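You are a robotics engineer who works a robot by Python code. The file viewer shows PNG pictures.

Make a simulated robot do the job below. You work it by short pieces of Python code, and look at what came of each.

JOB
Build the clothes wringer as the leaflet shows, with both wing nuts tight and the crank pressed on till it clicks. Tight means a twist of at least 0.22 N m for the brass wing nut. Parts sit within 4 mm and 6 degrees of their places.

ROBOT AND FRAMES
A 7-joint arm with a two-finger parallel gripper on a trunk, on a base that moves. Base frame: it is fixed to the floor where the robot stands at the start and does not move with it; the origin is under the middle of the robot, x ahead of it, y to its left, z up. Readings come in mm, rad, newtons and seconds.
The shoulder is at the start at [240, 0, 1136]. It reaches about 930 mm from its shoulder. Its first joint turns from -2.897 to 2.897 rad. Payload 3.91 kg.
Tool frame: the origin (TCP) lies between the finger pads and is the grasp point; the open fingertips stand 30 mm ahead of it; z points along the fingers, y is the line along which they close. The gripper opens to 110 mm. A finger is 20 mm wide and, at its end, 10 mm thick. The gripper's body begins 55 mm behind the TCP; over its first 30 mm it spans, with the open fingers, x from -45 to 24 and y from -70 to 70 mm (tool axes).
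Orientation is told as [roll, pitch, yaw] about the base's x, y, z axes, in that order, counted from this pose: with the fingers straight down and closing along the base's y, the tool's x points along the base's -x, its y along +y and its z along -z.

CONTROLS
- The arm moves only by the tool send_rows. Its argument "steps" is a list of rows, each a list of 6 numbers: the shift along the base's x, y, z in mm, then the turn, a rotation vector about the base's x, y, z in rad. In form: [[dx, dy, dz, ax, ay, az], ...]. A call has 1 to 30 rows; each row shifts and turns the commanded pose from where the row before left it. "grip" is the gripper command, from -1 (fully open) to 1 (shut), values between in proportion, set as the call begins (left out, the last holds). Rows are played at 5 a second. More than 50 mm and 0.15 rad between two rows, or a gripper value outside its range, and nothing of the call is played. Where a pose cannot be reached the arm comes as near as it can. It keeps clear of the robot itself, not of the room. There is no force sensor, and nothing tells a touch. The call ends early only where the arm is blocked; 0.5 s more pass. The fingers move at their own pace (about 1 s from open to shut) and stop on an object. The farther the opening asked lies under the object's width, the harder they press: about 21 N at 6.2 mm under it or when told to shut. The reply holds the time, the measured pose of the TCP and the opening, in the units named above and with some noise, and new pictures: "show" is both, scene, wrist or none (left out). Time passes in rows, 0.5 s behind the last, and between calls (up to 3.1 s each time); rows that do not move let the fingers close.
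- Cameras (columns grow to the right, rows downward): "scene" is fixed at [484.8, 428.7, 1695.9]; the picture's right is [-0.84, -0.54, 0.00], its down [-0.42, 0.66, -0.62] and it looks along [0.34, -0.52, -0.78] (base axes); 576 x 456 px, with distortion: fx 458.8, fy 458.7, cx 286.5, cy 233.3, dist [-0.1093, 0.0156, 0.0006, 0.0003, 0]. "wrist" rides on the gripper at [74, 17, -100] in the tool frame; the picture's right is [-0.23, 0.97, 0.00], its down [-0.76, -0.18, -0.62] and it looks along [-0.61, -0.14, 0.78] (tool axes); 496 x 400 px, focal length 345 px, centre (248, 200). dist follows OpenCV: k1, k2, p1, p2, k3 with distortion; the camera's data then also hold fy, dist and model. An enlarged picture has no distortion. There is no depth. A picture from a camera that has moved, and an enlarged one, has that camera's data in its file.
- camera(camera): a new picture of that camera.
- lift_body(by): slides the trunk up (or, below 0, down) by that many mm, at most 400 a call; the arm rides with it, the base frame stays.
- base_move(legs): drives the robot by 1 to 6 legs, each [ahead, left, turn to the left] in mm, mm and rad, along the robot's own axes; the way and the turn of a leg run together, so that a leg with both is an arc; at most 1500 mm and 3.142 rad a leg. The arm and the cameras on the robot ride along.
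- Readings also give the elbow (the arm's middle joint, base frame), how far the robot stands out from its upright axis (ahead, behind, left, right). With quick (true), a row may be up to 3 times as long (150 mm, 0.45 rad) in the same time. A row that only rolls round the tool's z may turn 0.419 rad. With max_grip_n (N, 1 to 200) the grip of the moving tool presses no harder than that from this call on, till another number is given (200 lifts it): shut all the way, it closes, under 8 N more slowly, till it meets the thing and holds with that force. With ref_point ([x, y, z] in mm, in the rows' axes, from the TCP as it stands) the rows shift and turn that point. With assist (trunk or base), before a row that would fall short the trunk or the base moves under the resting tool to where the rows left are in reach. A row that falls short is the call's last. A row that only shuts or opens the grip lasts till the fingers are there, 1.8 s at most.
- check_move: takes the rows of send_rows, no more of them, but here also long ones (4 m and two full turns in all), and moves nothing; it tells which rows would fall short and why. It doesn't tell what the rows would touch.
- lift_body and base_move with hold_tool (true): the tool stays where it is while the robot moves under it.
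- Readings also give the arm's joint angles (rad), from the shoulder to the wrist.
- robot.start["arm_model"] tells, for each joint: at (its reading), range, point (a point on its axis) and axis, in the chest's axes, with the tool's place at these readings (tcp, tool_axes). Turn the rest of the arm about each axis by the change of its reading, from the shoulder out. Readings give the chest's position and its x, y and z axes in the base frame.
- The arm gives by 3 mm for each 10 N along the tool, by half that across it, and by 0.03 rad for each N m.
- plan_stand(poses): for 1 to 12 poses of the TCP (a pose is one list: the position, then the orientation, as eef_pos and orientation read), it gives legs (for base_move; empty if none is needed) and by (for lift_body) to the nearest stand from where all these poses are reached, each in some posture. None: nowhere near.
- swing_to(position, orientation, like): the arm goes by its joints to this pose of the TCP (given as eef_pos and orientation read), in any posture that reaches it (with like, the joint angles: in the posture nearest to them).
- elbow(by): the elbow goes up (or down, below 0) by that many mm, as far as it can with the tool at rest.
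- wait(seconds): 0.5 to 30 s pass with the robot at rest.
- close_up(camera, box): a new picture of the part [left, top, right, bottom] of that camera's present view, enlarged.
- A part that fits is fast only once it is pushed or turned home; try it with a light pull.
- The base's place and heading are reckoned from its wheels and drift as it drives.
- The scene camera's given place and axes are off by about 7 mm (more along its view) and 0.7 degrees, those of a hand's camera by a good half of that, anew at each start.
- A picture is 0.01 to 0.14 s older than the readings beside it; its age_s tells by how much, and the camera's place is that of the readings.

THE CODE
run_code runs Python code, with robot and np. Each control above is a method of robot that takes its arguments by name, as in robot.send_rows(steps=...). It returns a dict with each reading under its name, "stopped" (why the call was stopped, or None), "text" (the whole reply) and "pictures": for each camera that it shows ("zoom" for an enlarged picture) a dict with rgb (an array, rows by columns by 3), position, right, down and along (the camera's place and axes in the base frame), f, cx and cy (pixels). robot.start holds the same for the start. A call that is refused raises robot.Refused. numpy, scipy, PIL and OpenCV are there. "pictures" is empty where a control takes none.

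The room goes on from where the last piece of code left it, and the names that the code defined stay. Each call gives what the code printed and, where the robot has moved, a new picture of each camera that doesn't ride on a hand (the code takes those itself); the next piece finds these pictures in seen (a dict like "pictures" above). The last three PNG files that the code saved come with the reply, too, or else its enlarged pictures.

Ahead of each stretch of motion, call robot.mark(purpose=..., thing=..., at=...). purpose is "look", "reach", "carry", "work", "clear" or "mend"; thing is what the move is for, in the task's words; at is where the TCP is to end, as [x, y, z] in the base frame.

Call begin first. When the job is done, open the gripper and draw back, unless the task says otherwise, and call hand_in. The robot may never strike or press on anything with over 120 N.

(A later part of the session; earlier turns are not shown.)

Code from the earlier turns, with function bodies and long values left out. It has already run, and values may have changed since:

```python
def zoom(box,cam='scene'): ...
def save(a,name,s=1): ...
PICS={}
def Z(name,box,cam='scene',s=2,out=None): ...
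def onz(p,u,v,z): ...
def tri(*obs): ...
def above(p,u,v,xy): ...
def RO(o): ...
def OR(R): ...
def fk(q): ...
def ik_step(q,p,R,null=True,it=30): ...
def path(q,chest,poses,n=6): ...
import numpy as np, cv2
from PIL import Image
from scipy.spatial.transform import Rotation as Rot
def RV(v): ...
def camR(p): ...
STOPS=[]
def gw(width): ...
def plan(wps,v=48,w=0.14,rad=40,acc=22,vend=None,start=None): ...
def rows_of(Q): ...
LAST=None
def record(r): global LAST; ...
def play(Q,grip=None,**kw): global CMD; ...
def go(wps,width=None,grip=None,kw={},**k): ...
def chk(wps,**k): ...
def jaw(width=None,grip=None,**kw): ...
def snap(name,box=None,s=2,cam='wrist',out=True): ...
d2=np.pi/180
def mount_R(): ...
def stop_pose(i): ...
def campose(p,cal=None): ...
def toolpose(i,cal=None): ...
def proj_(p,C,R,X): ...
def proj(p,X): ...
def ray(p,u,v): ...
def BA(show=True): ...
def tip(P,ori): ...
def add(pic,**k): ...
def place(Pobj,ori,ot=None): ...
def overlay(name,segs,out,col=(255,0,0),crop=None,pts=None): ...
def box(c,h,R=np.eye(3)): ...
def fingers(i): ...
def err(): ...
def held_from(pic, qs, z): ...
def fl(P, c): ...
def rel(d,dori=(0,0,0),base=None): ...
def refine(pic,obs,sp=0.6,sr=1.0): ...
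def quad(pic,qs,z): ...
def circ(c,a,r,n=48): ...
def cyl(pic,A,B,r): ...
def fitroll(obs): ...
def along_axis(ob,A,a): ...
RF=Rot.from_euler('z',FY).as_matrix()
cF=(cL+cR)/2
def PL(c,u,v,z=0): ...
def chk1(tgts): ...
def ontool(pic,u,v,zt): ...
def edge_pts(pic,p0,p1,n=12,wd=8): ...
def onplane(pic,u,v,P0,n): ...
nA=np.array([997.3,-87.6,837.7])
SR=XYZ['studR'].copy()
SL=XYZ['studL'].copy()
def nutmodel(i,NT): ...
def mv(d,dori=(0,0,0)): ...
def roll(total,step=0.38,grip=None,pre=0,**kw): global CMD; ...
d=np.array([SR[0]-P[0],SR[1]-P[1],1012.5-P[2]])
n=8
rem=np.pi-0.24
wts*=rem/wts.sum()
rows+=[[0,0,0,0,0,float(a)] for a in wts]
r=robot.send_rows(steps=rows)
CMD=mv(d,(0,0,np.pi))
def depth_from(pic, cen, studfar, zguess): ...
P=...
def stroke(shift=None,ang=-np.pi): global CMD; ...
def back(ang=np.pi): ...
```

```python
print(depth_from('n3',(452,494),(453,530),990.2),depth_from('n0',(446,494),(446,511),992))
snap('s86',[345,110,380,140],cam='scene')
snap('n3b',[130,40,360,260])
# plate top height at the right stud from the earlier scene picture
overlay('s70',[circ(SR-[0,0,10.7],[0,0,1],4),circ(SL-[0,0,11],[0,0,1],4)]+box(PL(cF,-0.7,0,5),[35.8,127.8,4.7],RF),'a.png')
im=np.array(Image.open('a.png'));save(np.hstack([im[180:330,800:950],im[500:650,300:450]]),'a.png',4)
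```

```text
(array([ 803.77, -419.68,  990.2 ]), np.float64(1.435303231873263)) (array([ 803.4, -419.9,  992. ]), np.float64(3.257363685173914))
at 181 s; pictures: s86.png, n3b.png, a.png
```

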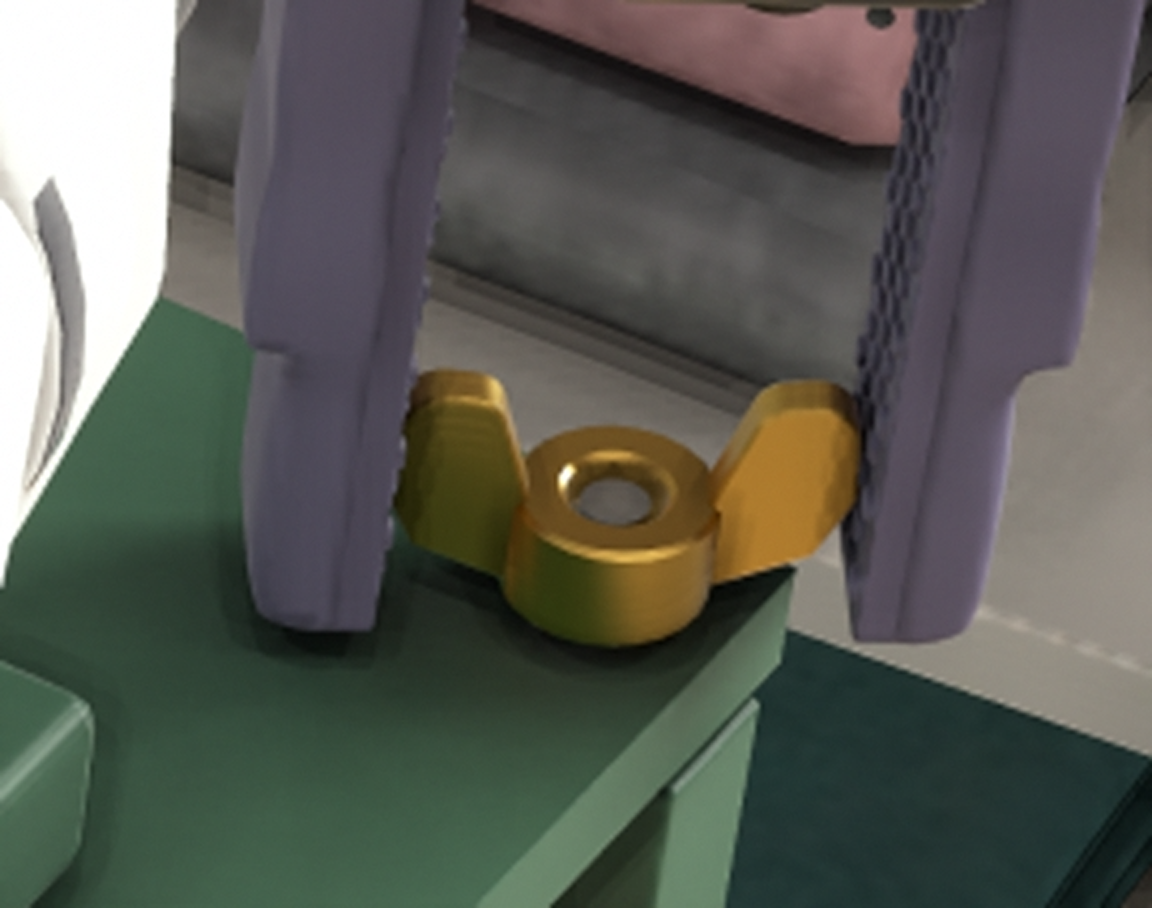

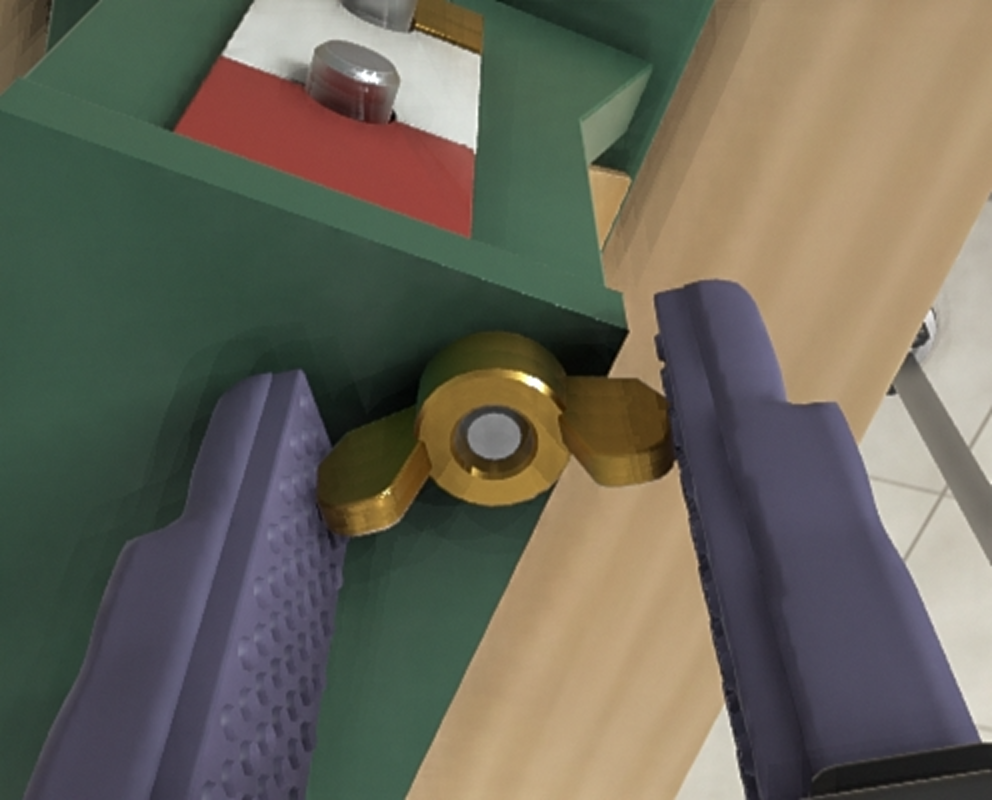

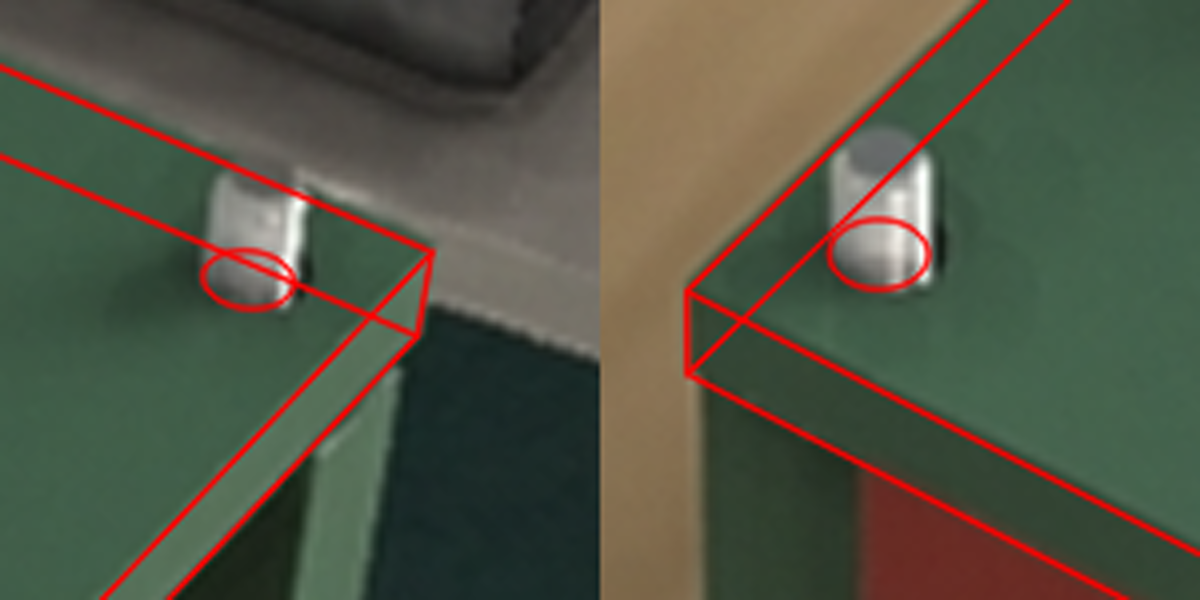

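```python
C=campose(PICS['s86'])[0];h=C-SR;h[2]=0;h/=np.linalg.norm(h)
print('stud top',above('s86',615,501,SR),'hub top',above('s86',617,488,SR),'bottom',above('s86',608,646,SR+h*9))
cc=tri(('s86',795,568),('n3',748,247),('w77b',795,259),('w76b',587,63));print('plate corner',cc,above('s86',780,660,cc[0]))
print('stud',tri(('s86',615,501),('n3',453,480)),'hub',tri(('s86',617,488),('n3',452,494)),'corner',tri(('s86',795,568),('n3',748,247)))
```

```text
stud top [ 804.19 -420.96  989.43] hub top [ 804.2  -420.95  990.8 ] bottom [ 799.77 -413.    981.4 ]
plate corner (array([ 791.51, -432.81,  979.69]), array([0.11, 0.45, 0.61, 0.11])) [ 791.51 -432.81  969.79]
stud (array([ 803.94, -420.34,  989.95]), array([0.02, 0.02])) hub (array([ 803.97, -420.34,  991.3 ]), array([0.01, 0.01])) corner (array([ 791.51, -432.43,  979.93]), array([0.03, 0.03]))
at 181 s; pictures: none, as the robot has not moved
```

```python
for k in range(4,6):
    back()
    stroke()
    snap('n%d'%k,[195,100,305,200],out=k==5)
snap('s90',[345,110,380,140],cam='scene')
```

```text
#87 t184.5 pos [ 804.4 -420.8 1014.1] err [-2.06 -0.46  0.95] rot err mrad [ 0. -2.  3.] fk err [-2.09 -0.7   1.25] cam err [-1.67 -0.94  1.55] w 50.0 q [-0.59  1.79  1.48  2.06 -1.81 -1.55 -0.43] stopped None
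   gripped 38.9 185.8
#88 t188.0 pos [ 802.9 -419.9 1012.3] err [-3.56  0.44 -0.85] rot err mrad [ 2.  1. -4.] fk err [-2.9   0.95 -0.75] cam err [-3.55  0.72  0.75] w 38.9 q [-0.56  1.59  1.35  2.06 -1.7  -1.76  2.68] stopped None
#89 t191.1 pos [ 804.6 -421.6 1013.5] err [-1.86 -1.26  0.35] rot err mrad [ 2. -3.  0.] fk err [-3.44 -1.29 -0.08] cam err [-0.87 -0.54  2.25] w 49.8 q [-0.59  1.79  1.48  2.06 -1.8  -1.55 -0.43] stopped None
   gripped 38.8 192.5
#90 t195.2 pos [ 804.4 -420.2 1013.8] err [-2.06  0.14  0.65] rot err mrad [-4. -1. -2.] fk err [-3.42 -0.51 -1.01] cam err [-3.15  0.22 -0.45] w 38.8 q [-0.56  1.58  1.35  2.06 -1.68 -1.76  2.68] stopped None
at 195 s; pictures: scene, n5.png, s90.png
```

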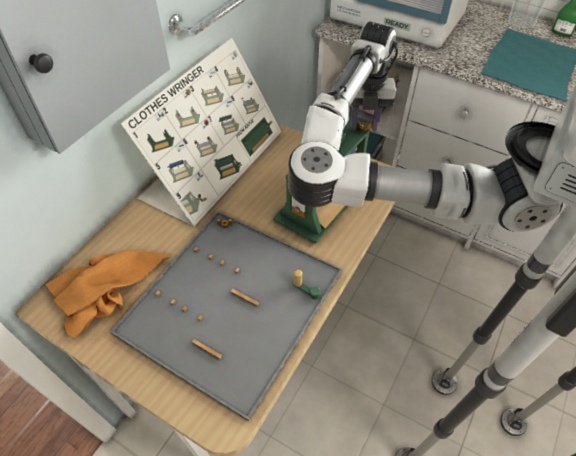

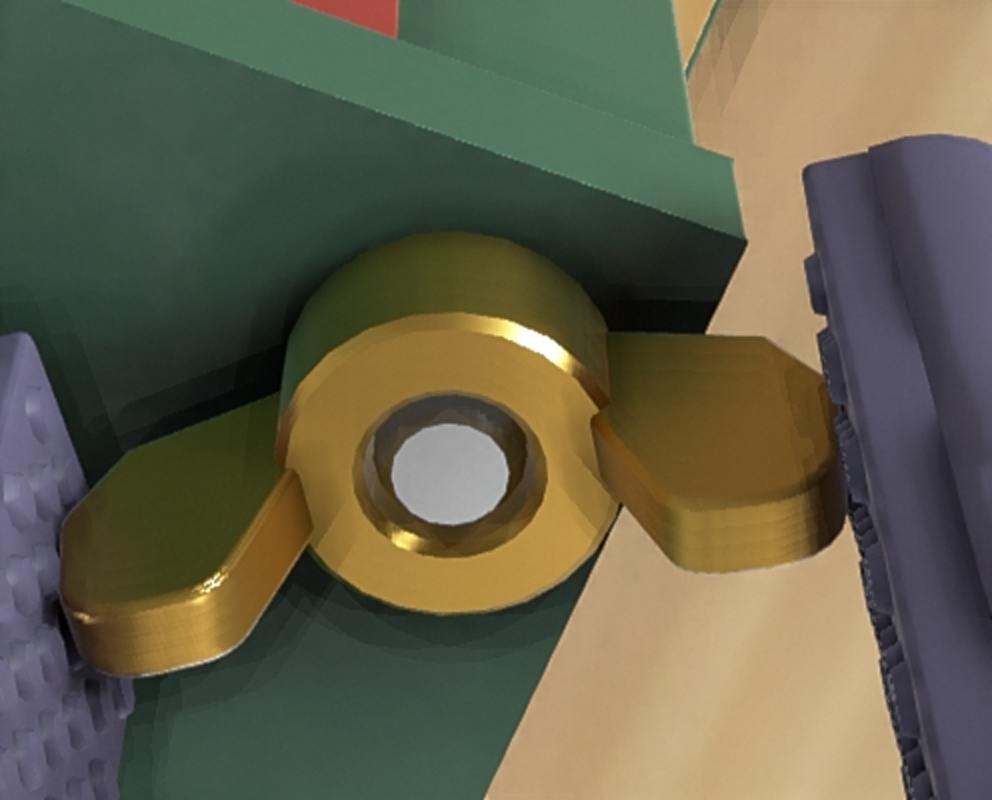

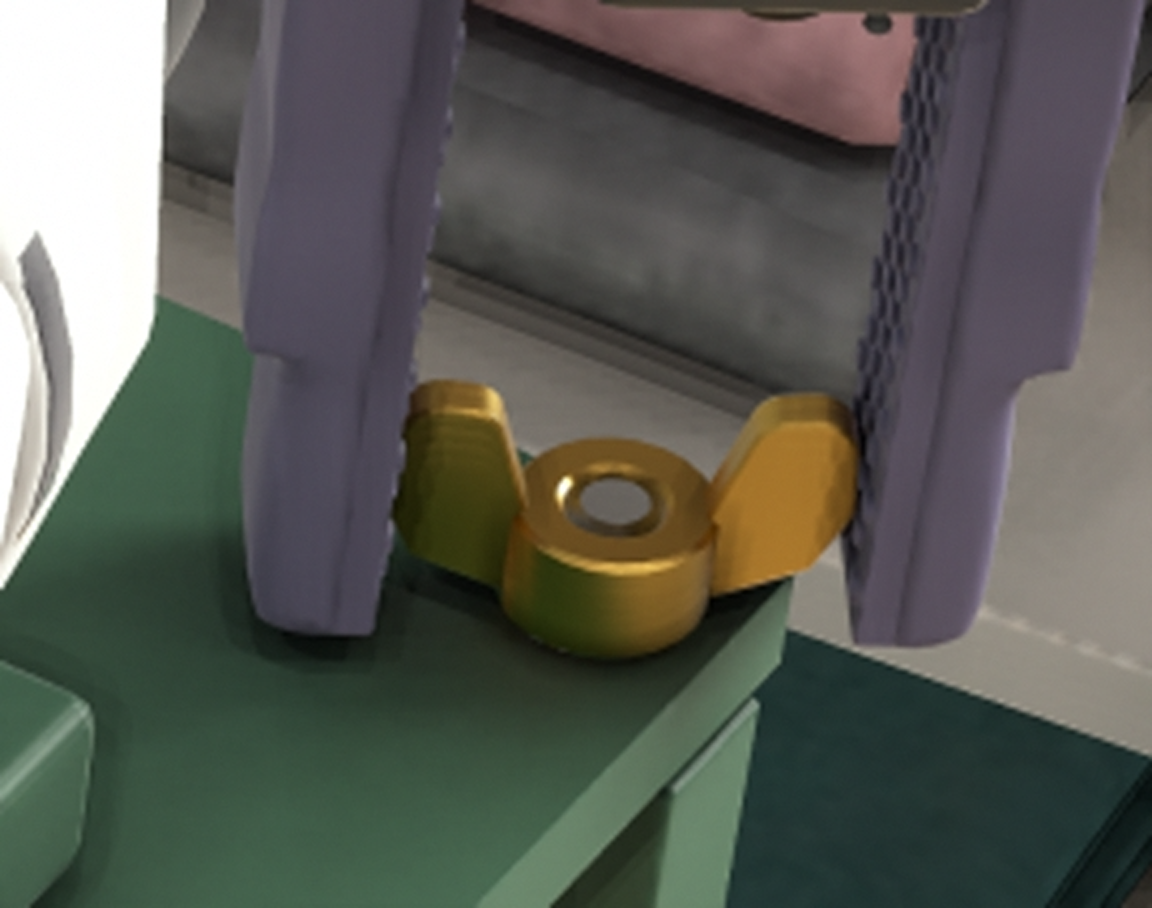

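```python
def lag():
    s=STOPS[-1];P,R=stop_pose(len(STOPS)-1)
    return Rot.from_matrix(R@RO(CMD[3:]).T).as_rotvec()[2]*1000
def creep(n,step=0.35,tag='c'):
    w0=LAST['width'];ims=[]
    for k in range(n):
        r=roll(-step,step=0.4);L=lag();print('   lag %.1f mrad width %.1f'%(L,r['width']))
        p=snap('%s%d'%(tag,len(STOPS)-1),[195,100,305,200],out=False);ims.append(p['rgb'])
        if L>6 or abs(r['width']-w0)>0.45: break
    while len(ims)%2: ims.append(ims[-1]*0)
    ims=ims[-4:]
    save(np.vstack([np.hstack(ims[i:i+2]) for i in range(0,len(ims),2)]),'a.png')
back();jaw(grip=1);snap('n6',[195,100,305,200])
creep(4)
```

```text
#91 t198.9 pos [ 804.7 -420.9 1012.1] err [-1.76 -0.56 -1.05] rot err mrad [ 2. -2.  4.] fk err [-3.53 -1.99 -1.17] cam err [-2.37 -1.14  1.15] w 49.8 q [-0.59  1.78  1.48  2.06 -1.8  -1.56 -0.43] stopped None
#92 t200.0 pos [ 804.8 -420.8 1012.1] err [-1.66 -0.46 -1.05] rot err mrad [ 2. -2.  4.] fk err [-2.55 -1.5  -1.  ] cam err [-2.27 -1.04  1.25] w 39.0 q [-0.59  1.78  1.48  2.06 -1.8  -1.56 -0.43] stopped None
#93 t200.8 pos [ 804.5 -420.9 1012.1] err [-1.96 -0.56 -1.05] rot err mrad [ 2. -3.  1.] fk err [-2.95 -0.74 -1.08] cam err [-2.21 -0.78  0.85] w 39.0 q [-0.59  1.76  1.45  2.06 -1.79 -1.58 -0.08] stopped None
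   lag -1.2 mrad width 39.0
#94 t201.5 pos [ 804.3 -420.9 1012. ] err [-2.16 -0.56 -1.15] rot err mrad [ 1.  1. -2.] fk err [-1.68  0.66 -1.1 ] cam err [-2.27 -2.33  1.75] w 39.0 q [-0.59  1.73  1.44  2.06 -1.77 -1.61  0.26] stopped None
   lag -2.9 mrad width 39.0
#95 t202.2 pos [ 803.9 -420.4 1013.5] err [-2.56 -0.06  0.35] rot err mrad [-0.  1.  7.] fk err [-2.23 -0.04 -0.26] cam err [-2.33  0.79  1.65] w 39.3 q [-0.58  1.7   1.43  2.06 -1.75 -1.64  0.6 ] stopped None
   lag 6.7 mrad width 39.3
at 202 s; pictures: scene, n6.png, a.png
```

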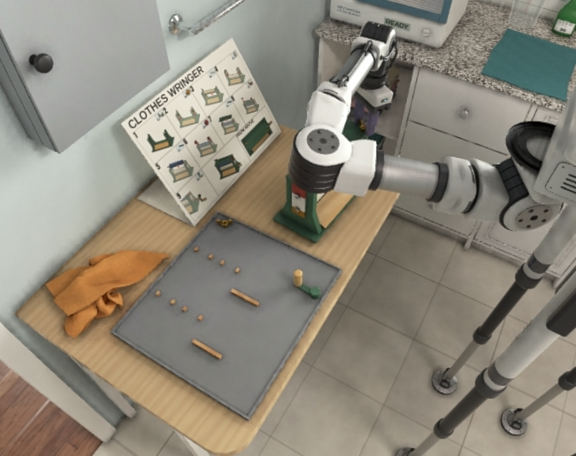

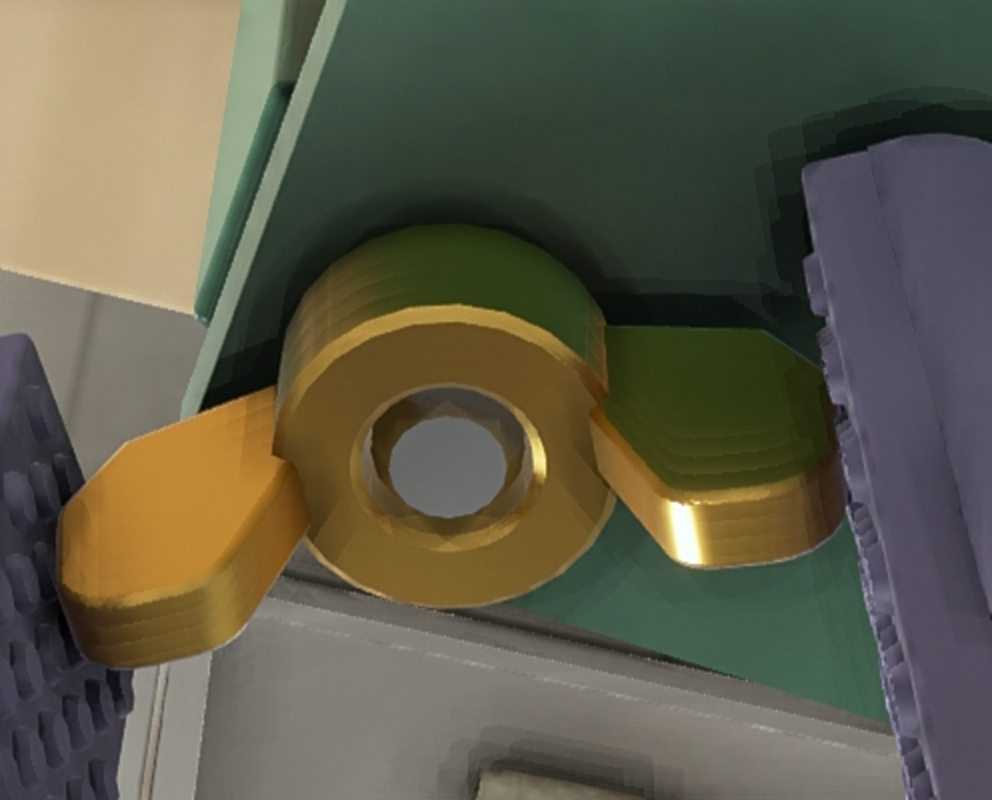

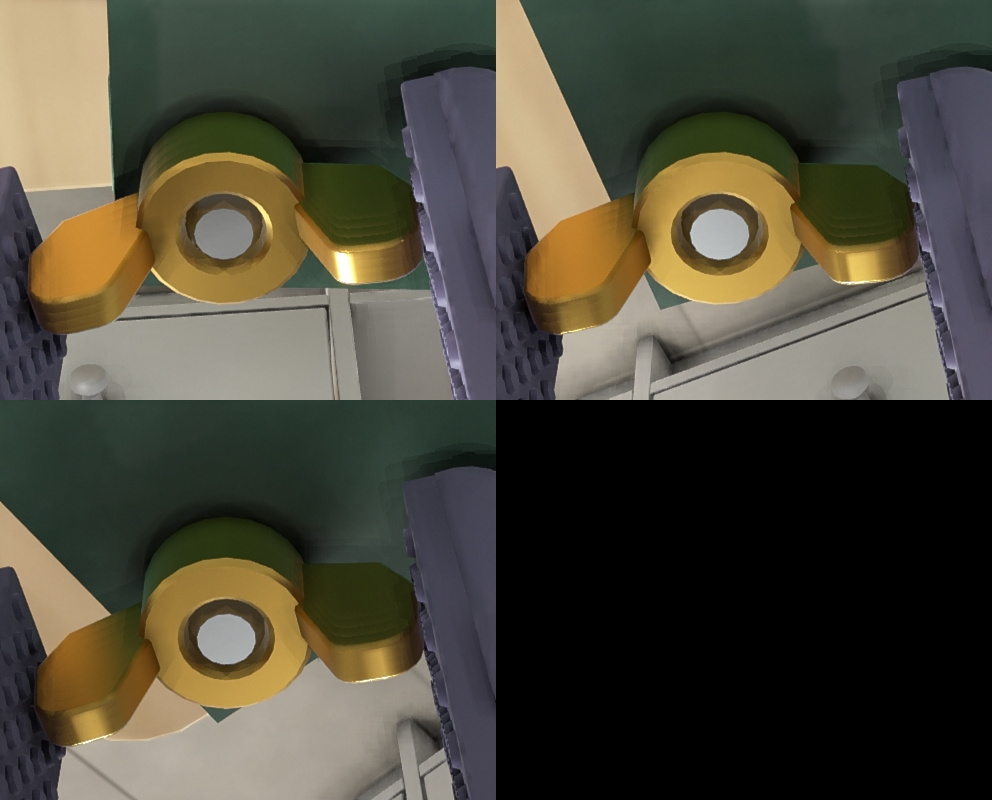

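```python
r=roll(-0.13);print(lag());snap('n7',[195,100,305,200]);save(PICS['c95']['rgb'],'b.png',2)
```

```text
#96 t202.7 pos [ 803.8 -420.6 1013.6] err [-2.66 -0.26  0.45] rot err mrad [1. 4. 7.] fk err [-2.29  0.2  -0.25] cam err [-0.78 -0.52  1.35] w 38.8 q [-0.58  1.71  1.42  2.05 -1.77 -1.64  0.73] stopped None
6.30363715205164
at 203 s; pictures: scene, n7.png, b.png
```

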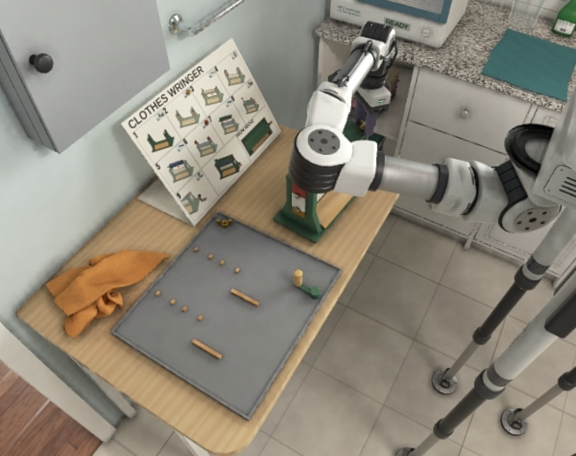

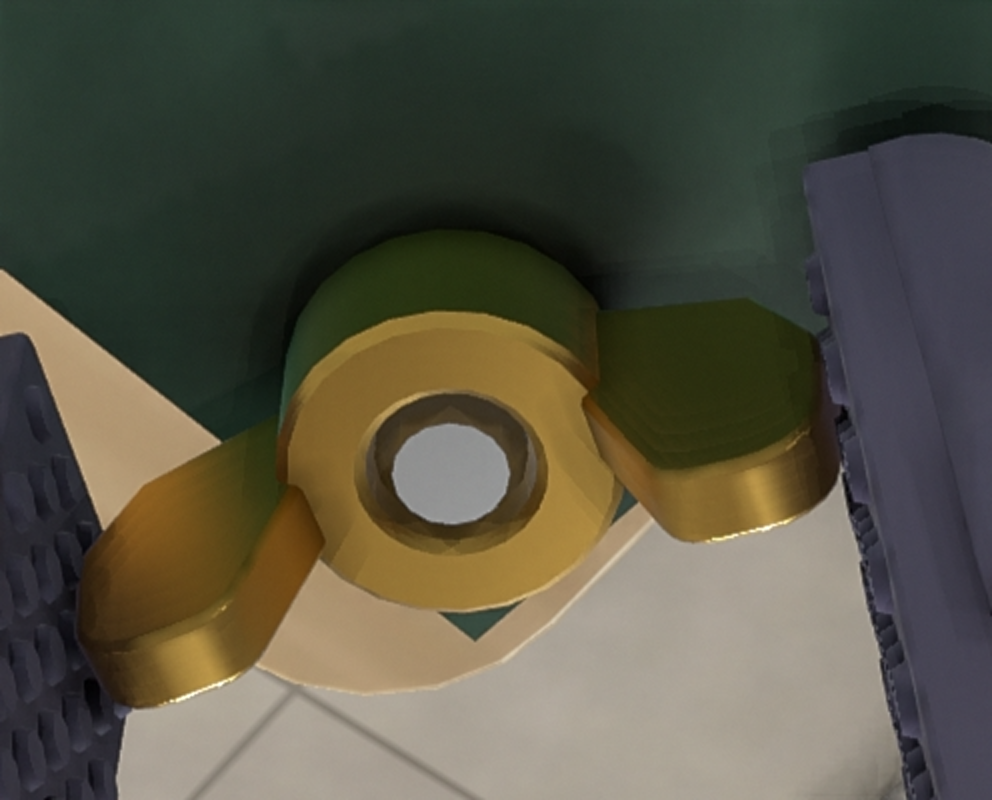

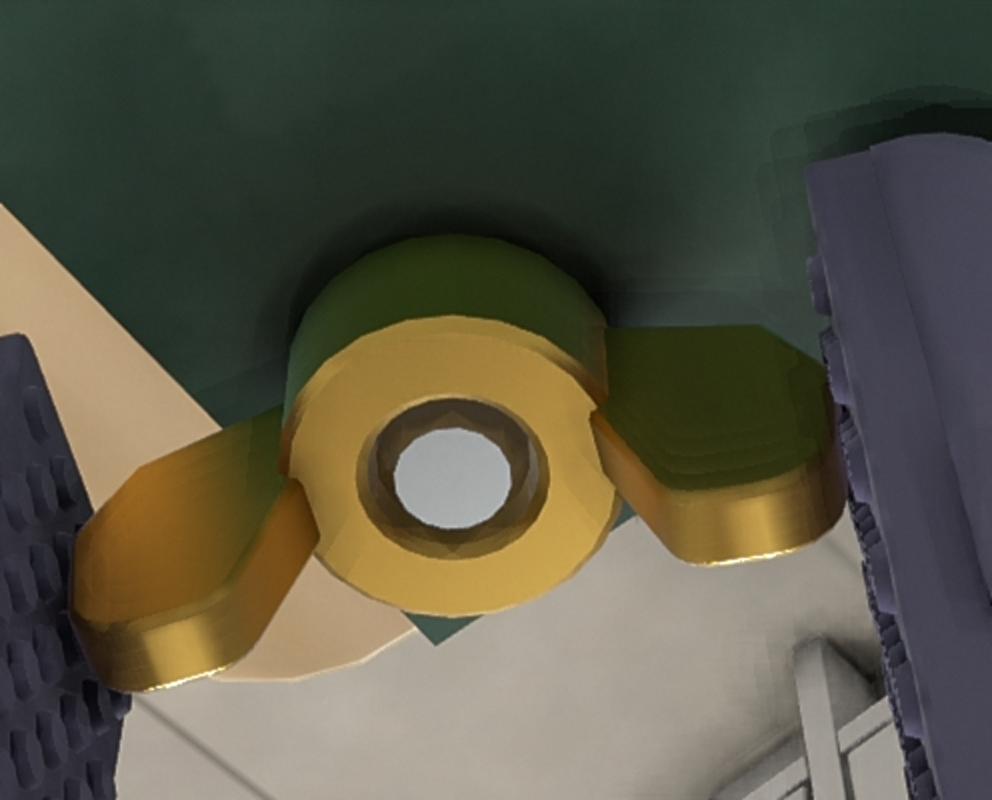

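```python
snap('r0',out=False);snap('r0z',[60,0,440,250])
robot.mark(purpose='work',thing='wing nut',at=list(CMD[:3]))
jaw(50);print(lag())
snap('r1',out=False);snap('r1z',[60,0,440,250])
```

```text
#97 t203.5 pos [ 803.6 -420.7 1013.6] err [-2.86 -0.36  0.45] rot err mrad [ 1. -3. -6.] fk err [-2.25 -0.15 -0.22] cam err [-3.28  0.18  2.65] w 49.7 q [-0.58  1.71  1.42  2.06 -1.76 -1.64  0.74] stopped None
-5.591512542070271
at 204 s; pictures: scene, r0z.png, r1z.png
```

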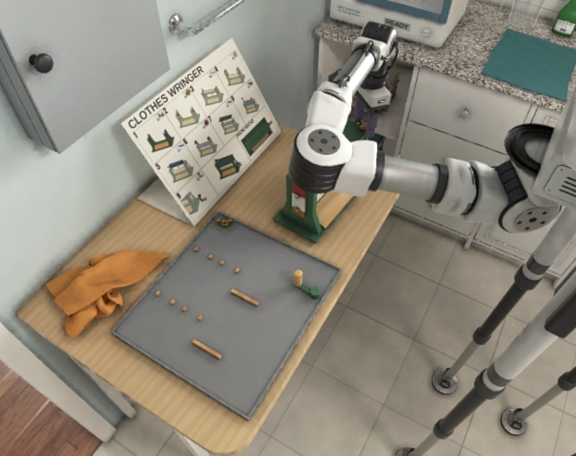

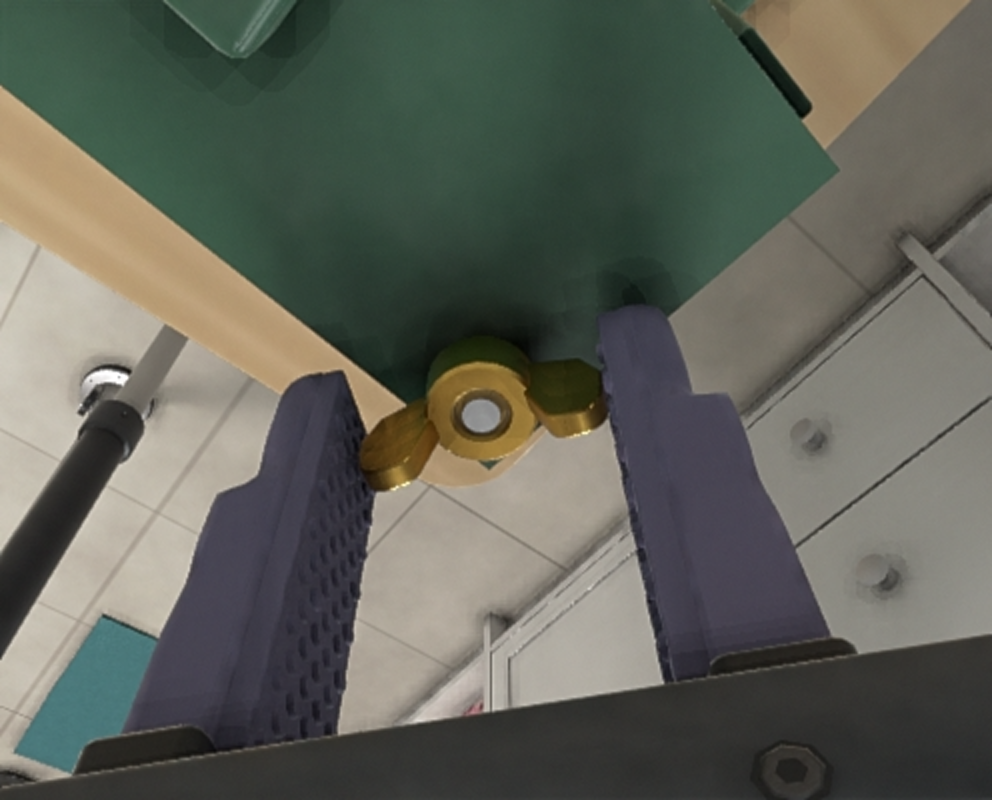

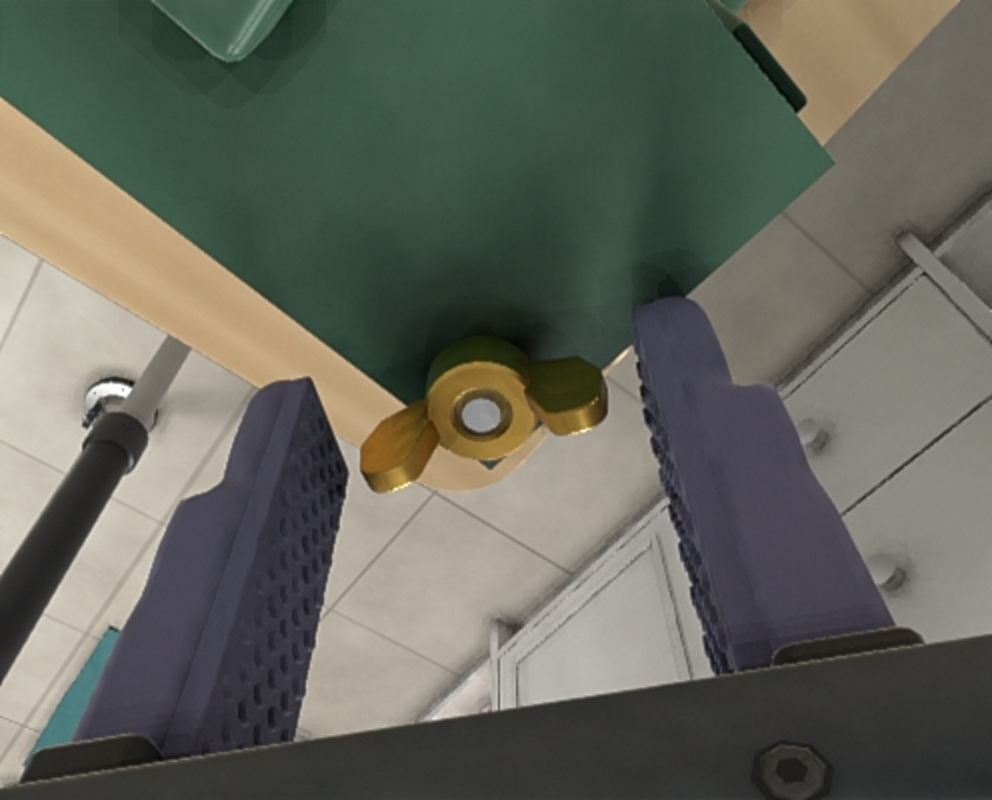

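```python
def edge_ang(pic,a,b,zt):
    e=edge_pts(pic,a,b,n=20);T=np.array([ontool(pic,*q,zt) for q in e])[:,:2];u,s,vt=np.linalg.svd(T-T.mean(0));d=vt[0]*np.sign(vt[0]@(T[-1]-T[0]))
    return np.arctan2(d[1],d[0]),s[1]/np.sqrt(20)
for pa,pb in (((15,99),(320,340)),((825,180),(720,271))):
    pass
a0=edge_ang('r0z',(15,99),(320,340),34);a1=edge_ang('r1z',(15,110),(320,343),34);print(a0,a1,(a1[0]-a0[0])*1000)
a0=edge_ang('r0z',(828,178),(690,296),34);a1=edge_ang('r1z',(826,170),(710,276),34);print(a0,a1,(a1[0]-a0[0])*1000)
print([round(float(s['q'][6]),3) for s in STOPS[-6:]])
```

```text
(np.float64(2.564128108939266), np.float64(0.01503002919237137)) (np.float64(2.547818388141435), np.float64(0.013942650926558161)) -16.309720797830884
(np.float64(-2.146179180434404), np.float64(0.02060812273635471)) (np.float64(-2.166941597265731), np.float64(0.023317826054359406)) -20.76241683132718
[-0.431, -0.082, 0.264, 0.6, 0.733, 0.74]
at 204 s; pictures: none, as the robot has not moved
```

```python
ZTab=824
b0=onz('S0',195,226,ZTab);b1=onz('S0',282,131,ZTab);u=(b1-b0)/np.linalg.norm(b1-b0)
t0=onplane('S0',122,124,b0,u);t1=onplane('S0',233,38,b1,u);print(b0,b1,t0,t1,CMD)
nl=np.cross(u,t0-b0);nl/=np.linalg.norm(nl);nl*=-np.sign(nl[0])
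oriA=[0,0,(32.5-90)*d2];Rg=RO(oriA);Pg=np.array([997.3,-87.6,862])
print('clear',[round(float((Pg+Rg@np.array(q)-b0)@nl),1) for q in [(-24,70,-55),(-45,60,-70),(-45,0,-70),(-10,41,10),(-10,36,30)]])
```

```text
[1061.73  -48.27  824.  ] [1075.54 -469.88  824.  ] [1212.19  -43.34 1082.72] [1224.88 -464.99 1082.13] [ 806.46 -420.34 1013.15    0.      0.     -2.23]
clear [40.9, 46.6, 91.3, 36.0, 29.6]
at 204 s; pictures: none, as the robot has not moved
```

```python
t=np.r_[nA[0]+2.3,nA[1],890,oriA]
robot.mark(purpose='reach',thing='wing nut',at=list(t[:3]))
a=mv([0,0,42])
go([a,np.r_[915,-255,1040,0,0,-1.5],np.r_[t[:2],935,t[3:]],t],rad=[18,70,35],v=[30,46,46,25],width=47)
snap('w98a',[160,40,330,190]);snap('s98',[262,95,382,225],cam='scene')
a=PICS['s70']['rgb'].astype(float);b=PICS['s98']['rgb'].astype(float);save(np.clip(128+2*(b-a),0,255).astype(np.uint8),'b.png',2)
```

```text
14 rows
#98 t206.8 pos [998.  -90.  889.5] err [-1.6 -2.4 -0.5] rot err mrad [-0. -1. -0.] fk err [-2.98 -3.97  0.58] cam err [-2.48 -2.75  1.6 ] w 46.8 q [-0.96  1.52  1.63  1.42 -1.53 -1.5   0.54] stopped None
at 207 s; pictures: scene, w98a.png, s98.png, b.png
```

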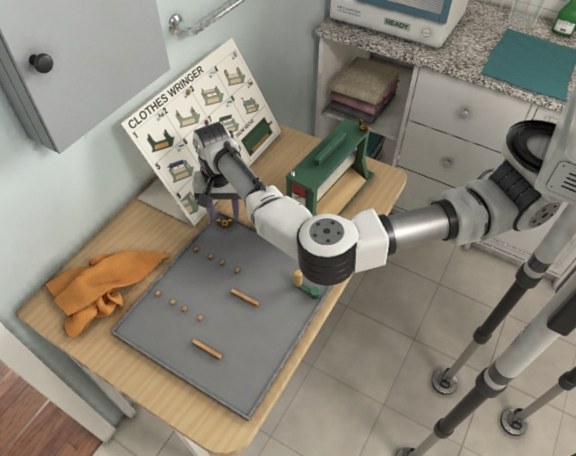

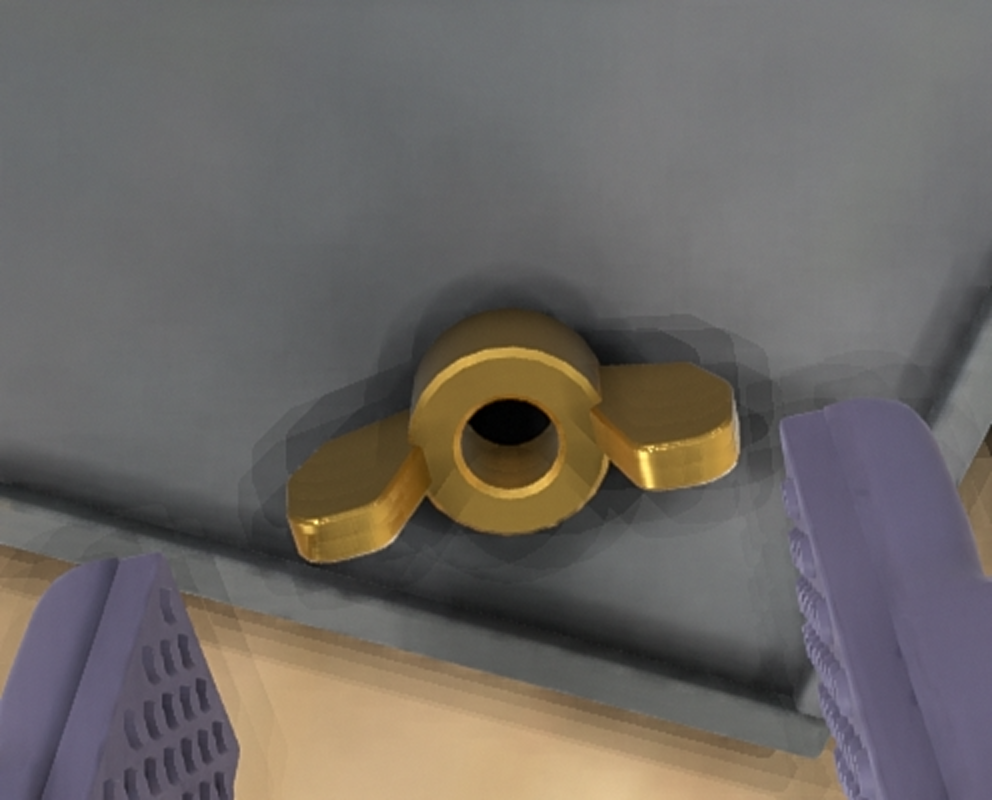

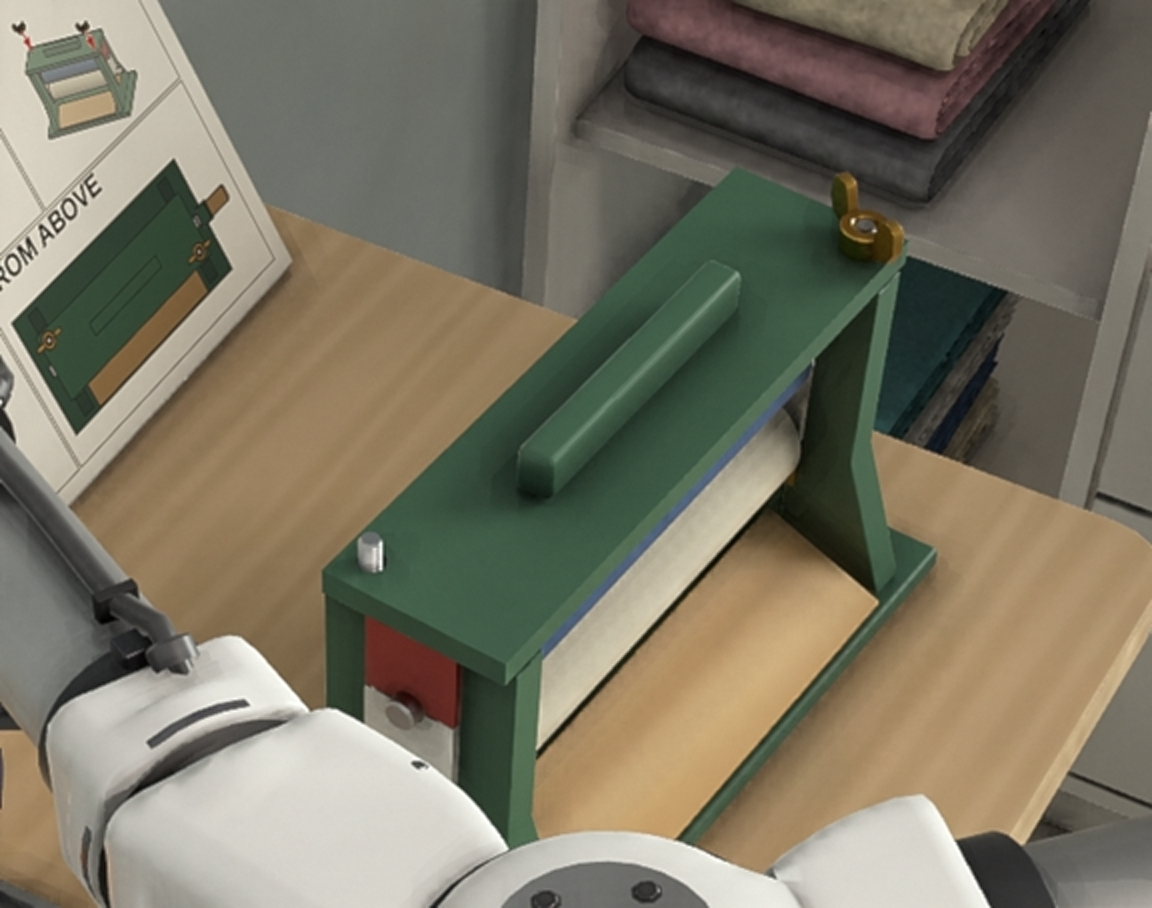

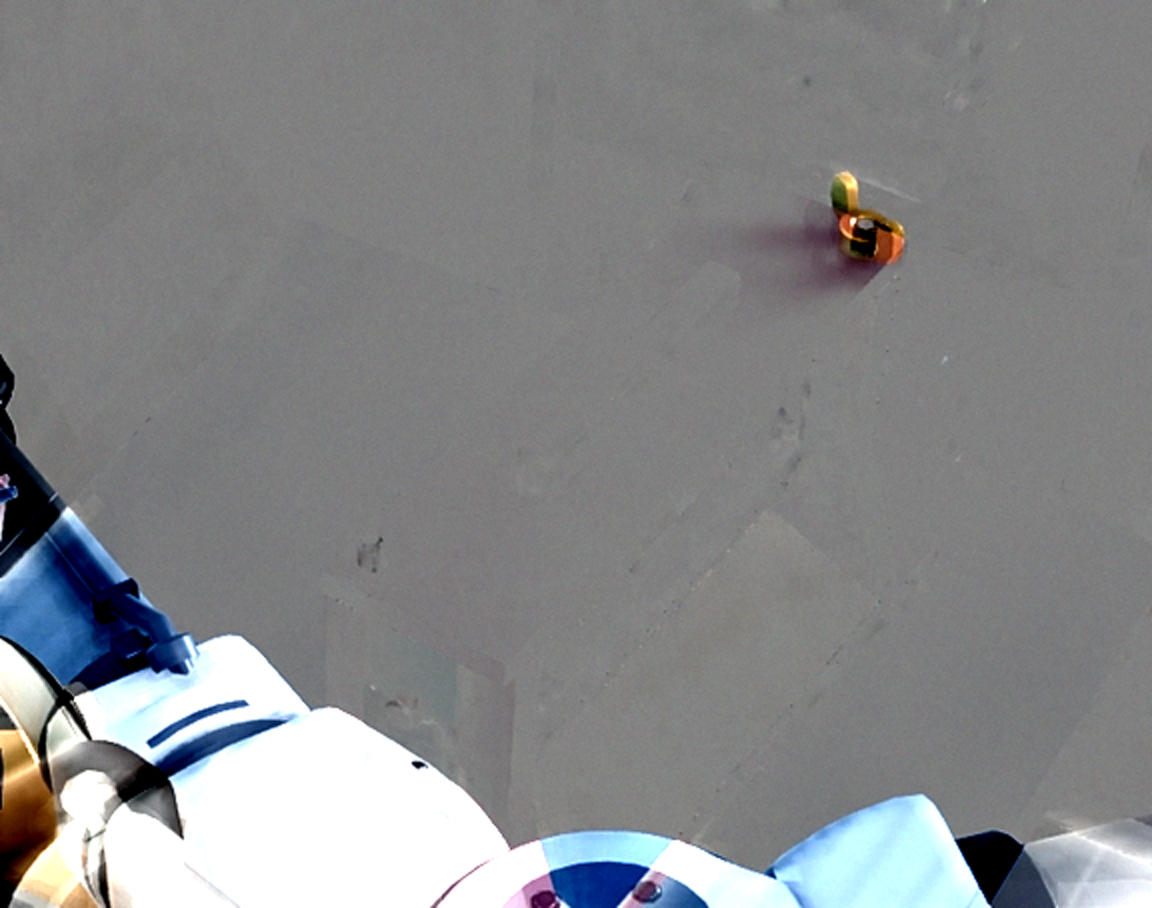

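```python
c=onz('w98a',510,447,838);a=onz('w98a',297,523,848.7);b=onz('w98a',722,433,848.7);ang=np.arctan2(b[1]-a[1],b[0]-a[0]);print(c,ang/d2)
g=np.r_[c[0],c[1],863.3,0,0,ang-np.pi/2];e=err();print(e);g[:3]-=e*[1,1,0.8]
robot.mark(purpose='reach',thing='wing nut',at=list(g[:3]))
go([g],v=9,acc=5)
jaw(grip=1)
snap('w100a',[150,70,340,230])
```

```text
[998.15 -88.09 838.  ] 32.25479747804913
[-2.11 -2.87  0.3 ]
5 rows
#99 t208.1 pos [998.2 -85.6 863.9] err [-2.07 -0.38  0.84] rot err mrad [-0. -1.  4.] fk err [-3.1  -1.2   0.91] cam err [-3.65 -1.03  0.14] w 46.8 q [-0.96  1.48  1.65  1.4  -1.49 -1.48  0.55] stopped None
#100 t209.2 pos [998.1 -85.6 864. ] err [-2.17 -0.38  0.94] rot err mrad [ 0. -2.  4.] fk err [-3.17 -1.2   1.08] cam err [-3.75 -0.93  0.24] w 38.8 q [-0.96  1.48  1.65  1.4  -1.49 -1.48  0.55] stopped None
at 209 s; pictures: scene, w100a.png
```

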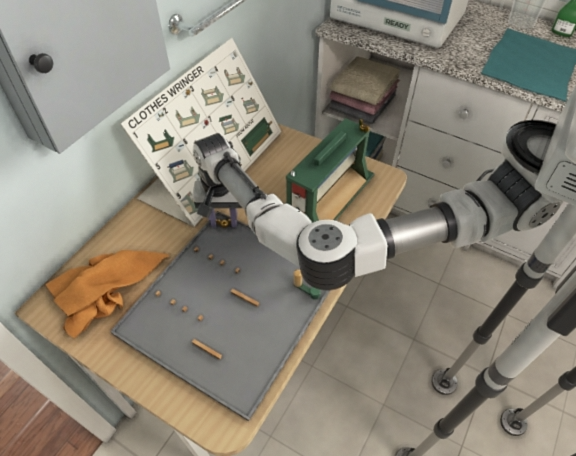

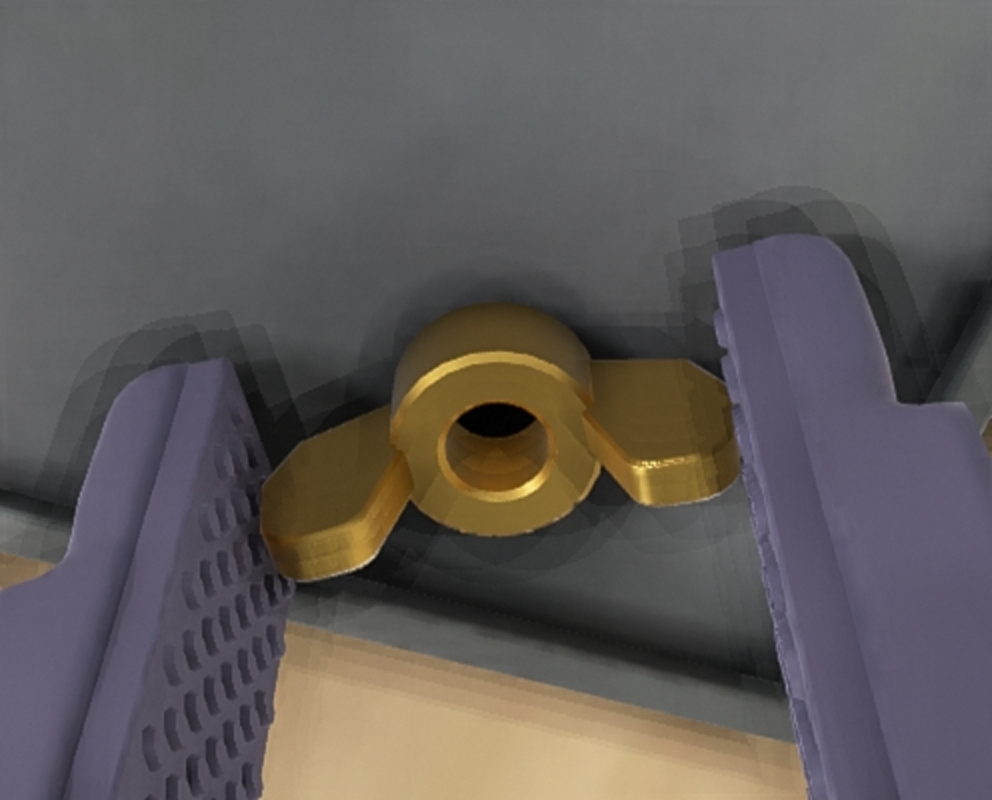

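```python
P,R=toolpose(100);NT=R.T@(onz('w100a',496,450,838.0)-P);print(NT)
oriN=[0,0,106*d2]
t=place([SL[0],SL[1],989.6+9.5+6.5],oriN,NT);print(t);t[:3]-=[-2.3,-0.5,0.8]
robot.mark(purpose='carry',thing='wing nut',at=list(t[:3]))
a=mv([0,0,14]);b=mv([-10,-3,85],(0,0,0.55))
go([a,b,np.r_[935,-138,1042,0,0,0.7],np.r_[t[:2],1048,oriN],t],rad=[6,35,50,14],v=[7,40,47,47,10],acc=9)
snap('w101b',[205,95,295,175]);snap('w101a',[150,40,340,230])
overlay('w101b',nutmodel(101,NT)+cyl('w101b',np.r_[SL[:2],979.6],np.r_[SL[:2],989.6],4),'w101b.png')
P,R=toolpose(101);print(P+R@(NT+[0,0,9.5])-np.r_[SL[:2],989.6])
```

```text
[-1.42 -0.27 25.86]
[ 868.9  -195.67 1031.46    0.      0.      1.85]
29 rows
#101 t215.5 pos [ 867.8 -195.4 1031.9] err [-3.4  -0.23  1.24] rot err mrad [ 2.  5. -1.] fk err [-3.56 -0.78  1.19] cam err [-1.86  0.19  1.94] w 38.8 q [-1.1   1.84  1.49  1.97 -1.85 -1.54 -2.73] stopped None
[-0.99  0.31  7.13]
at 215 s; pictures: scene, w101a.png, w101b.png
```

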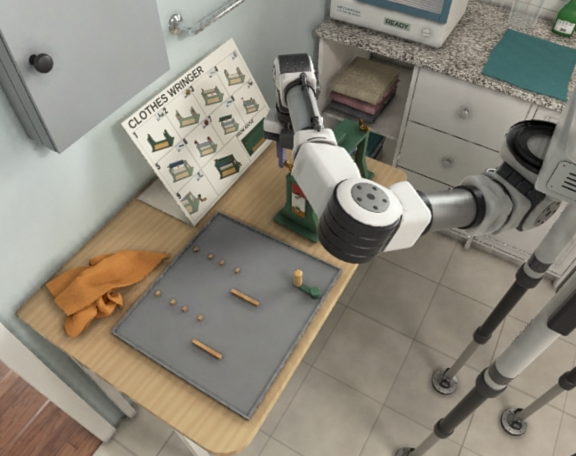

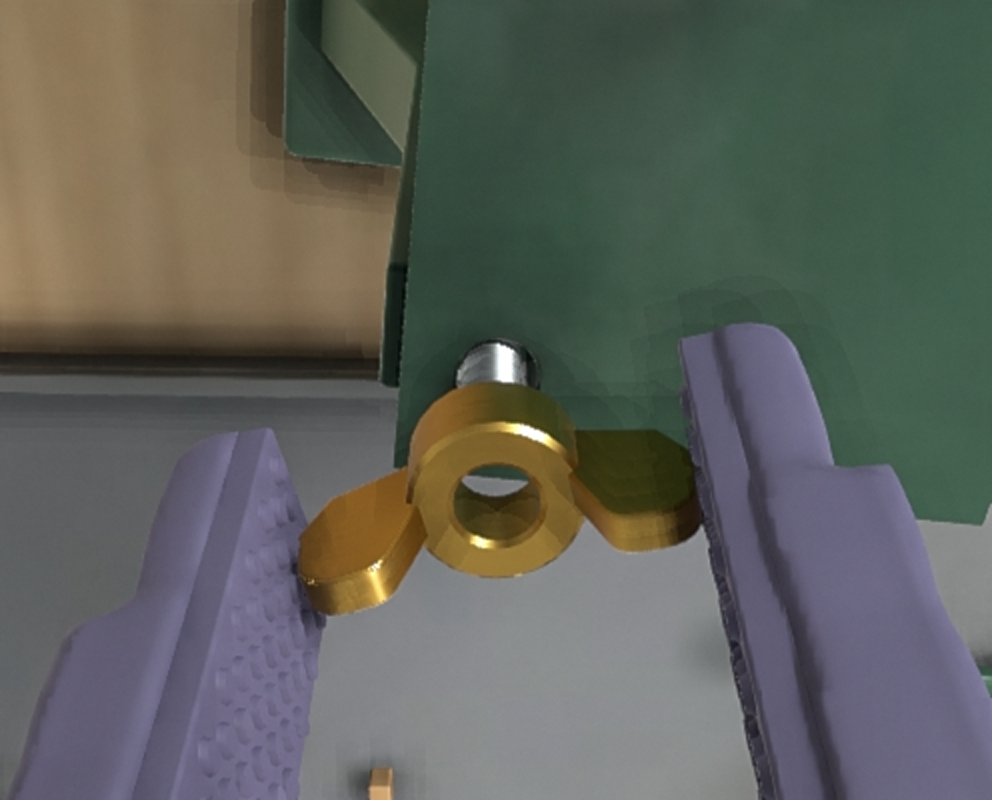

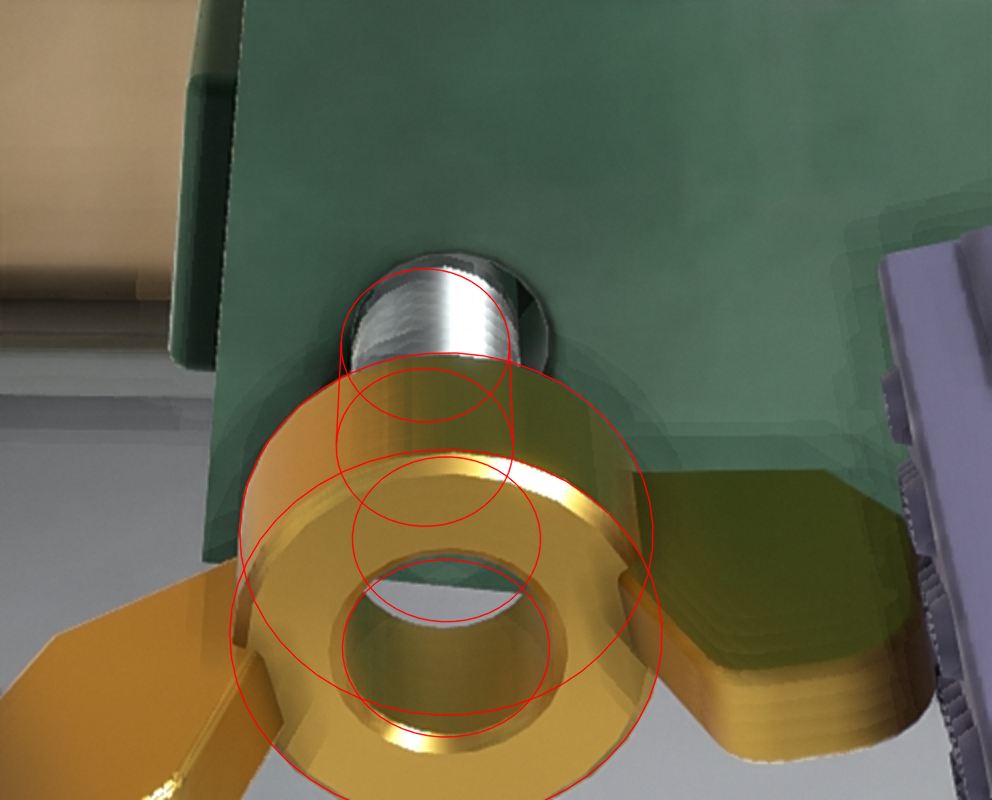

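```python
t1=mv([0.7,-0.3,-4]);t2=mv([0.8,-0.3,-13])
robot.mark(purpose='carry',thing='wing nut',at=list(t2[:3]))
go([t1,t2],v=[4,3],acc=3,rad=1)
snap('w102b',[205,100,295,185])
P,R=toolpose(102);print(P+R@(NT+[0,0,9.5])-np.r_[SL[:2],989.6])
overlay('w102b',nutmodel(102,NT),'w102b.png')
```

```text
5 rows
#102 t216.6 pos [ 869.1 -195.6 1020.2] err [-2.9  -0.13  2.54] rot err mrad [ 1.  7. -1.] fk err [-3.8  -1.21  2.96] cam err [-2.46  0.39  3.94] w 38.8 q [-1.09  1.83  1.51  1.97 -1.83 -1.53 -2.73] stopped None
[-0.32 -0.01 -4.27]
at 217 s; pictures: scene, w102b.png
```

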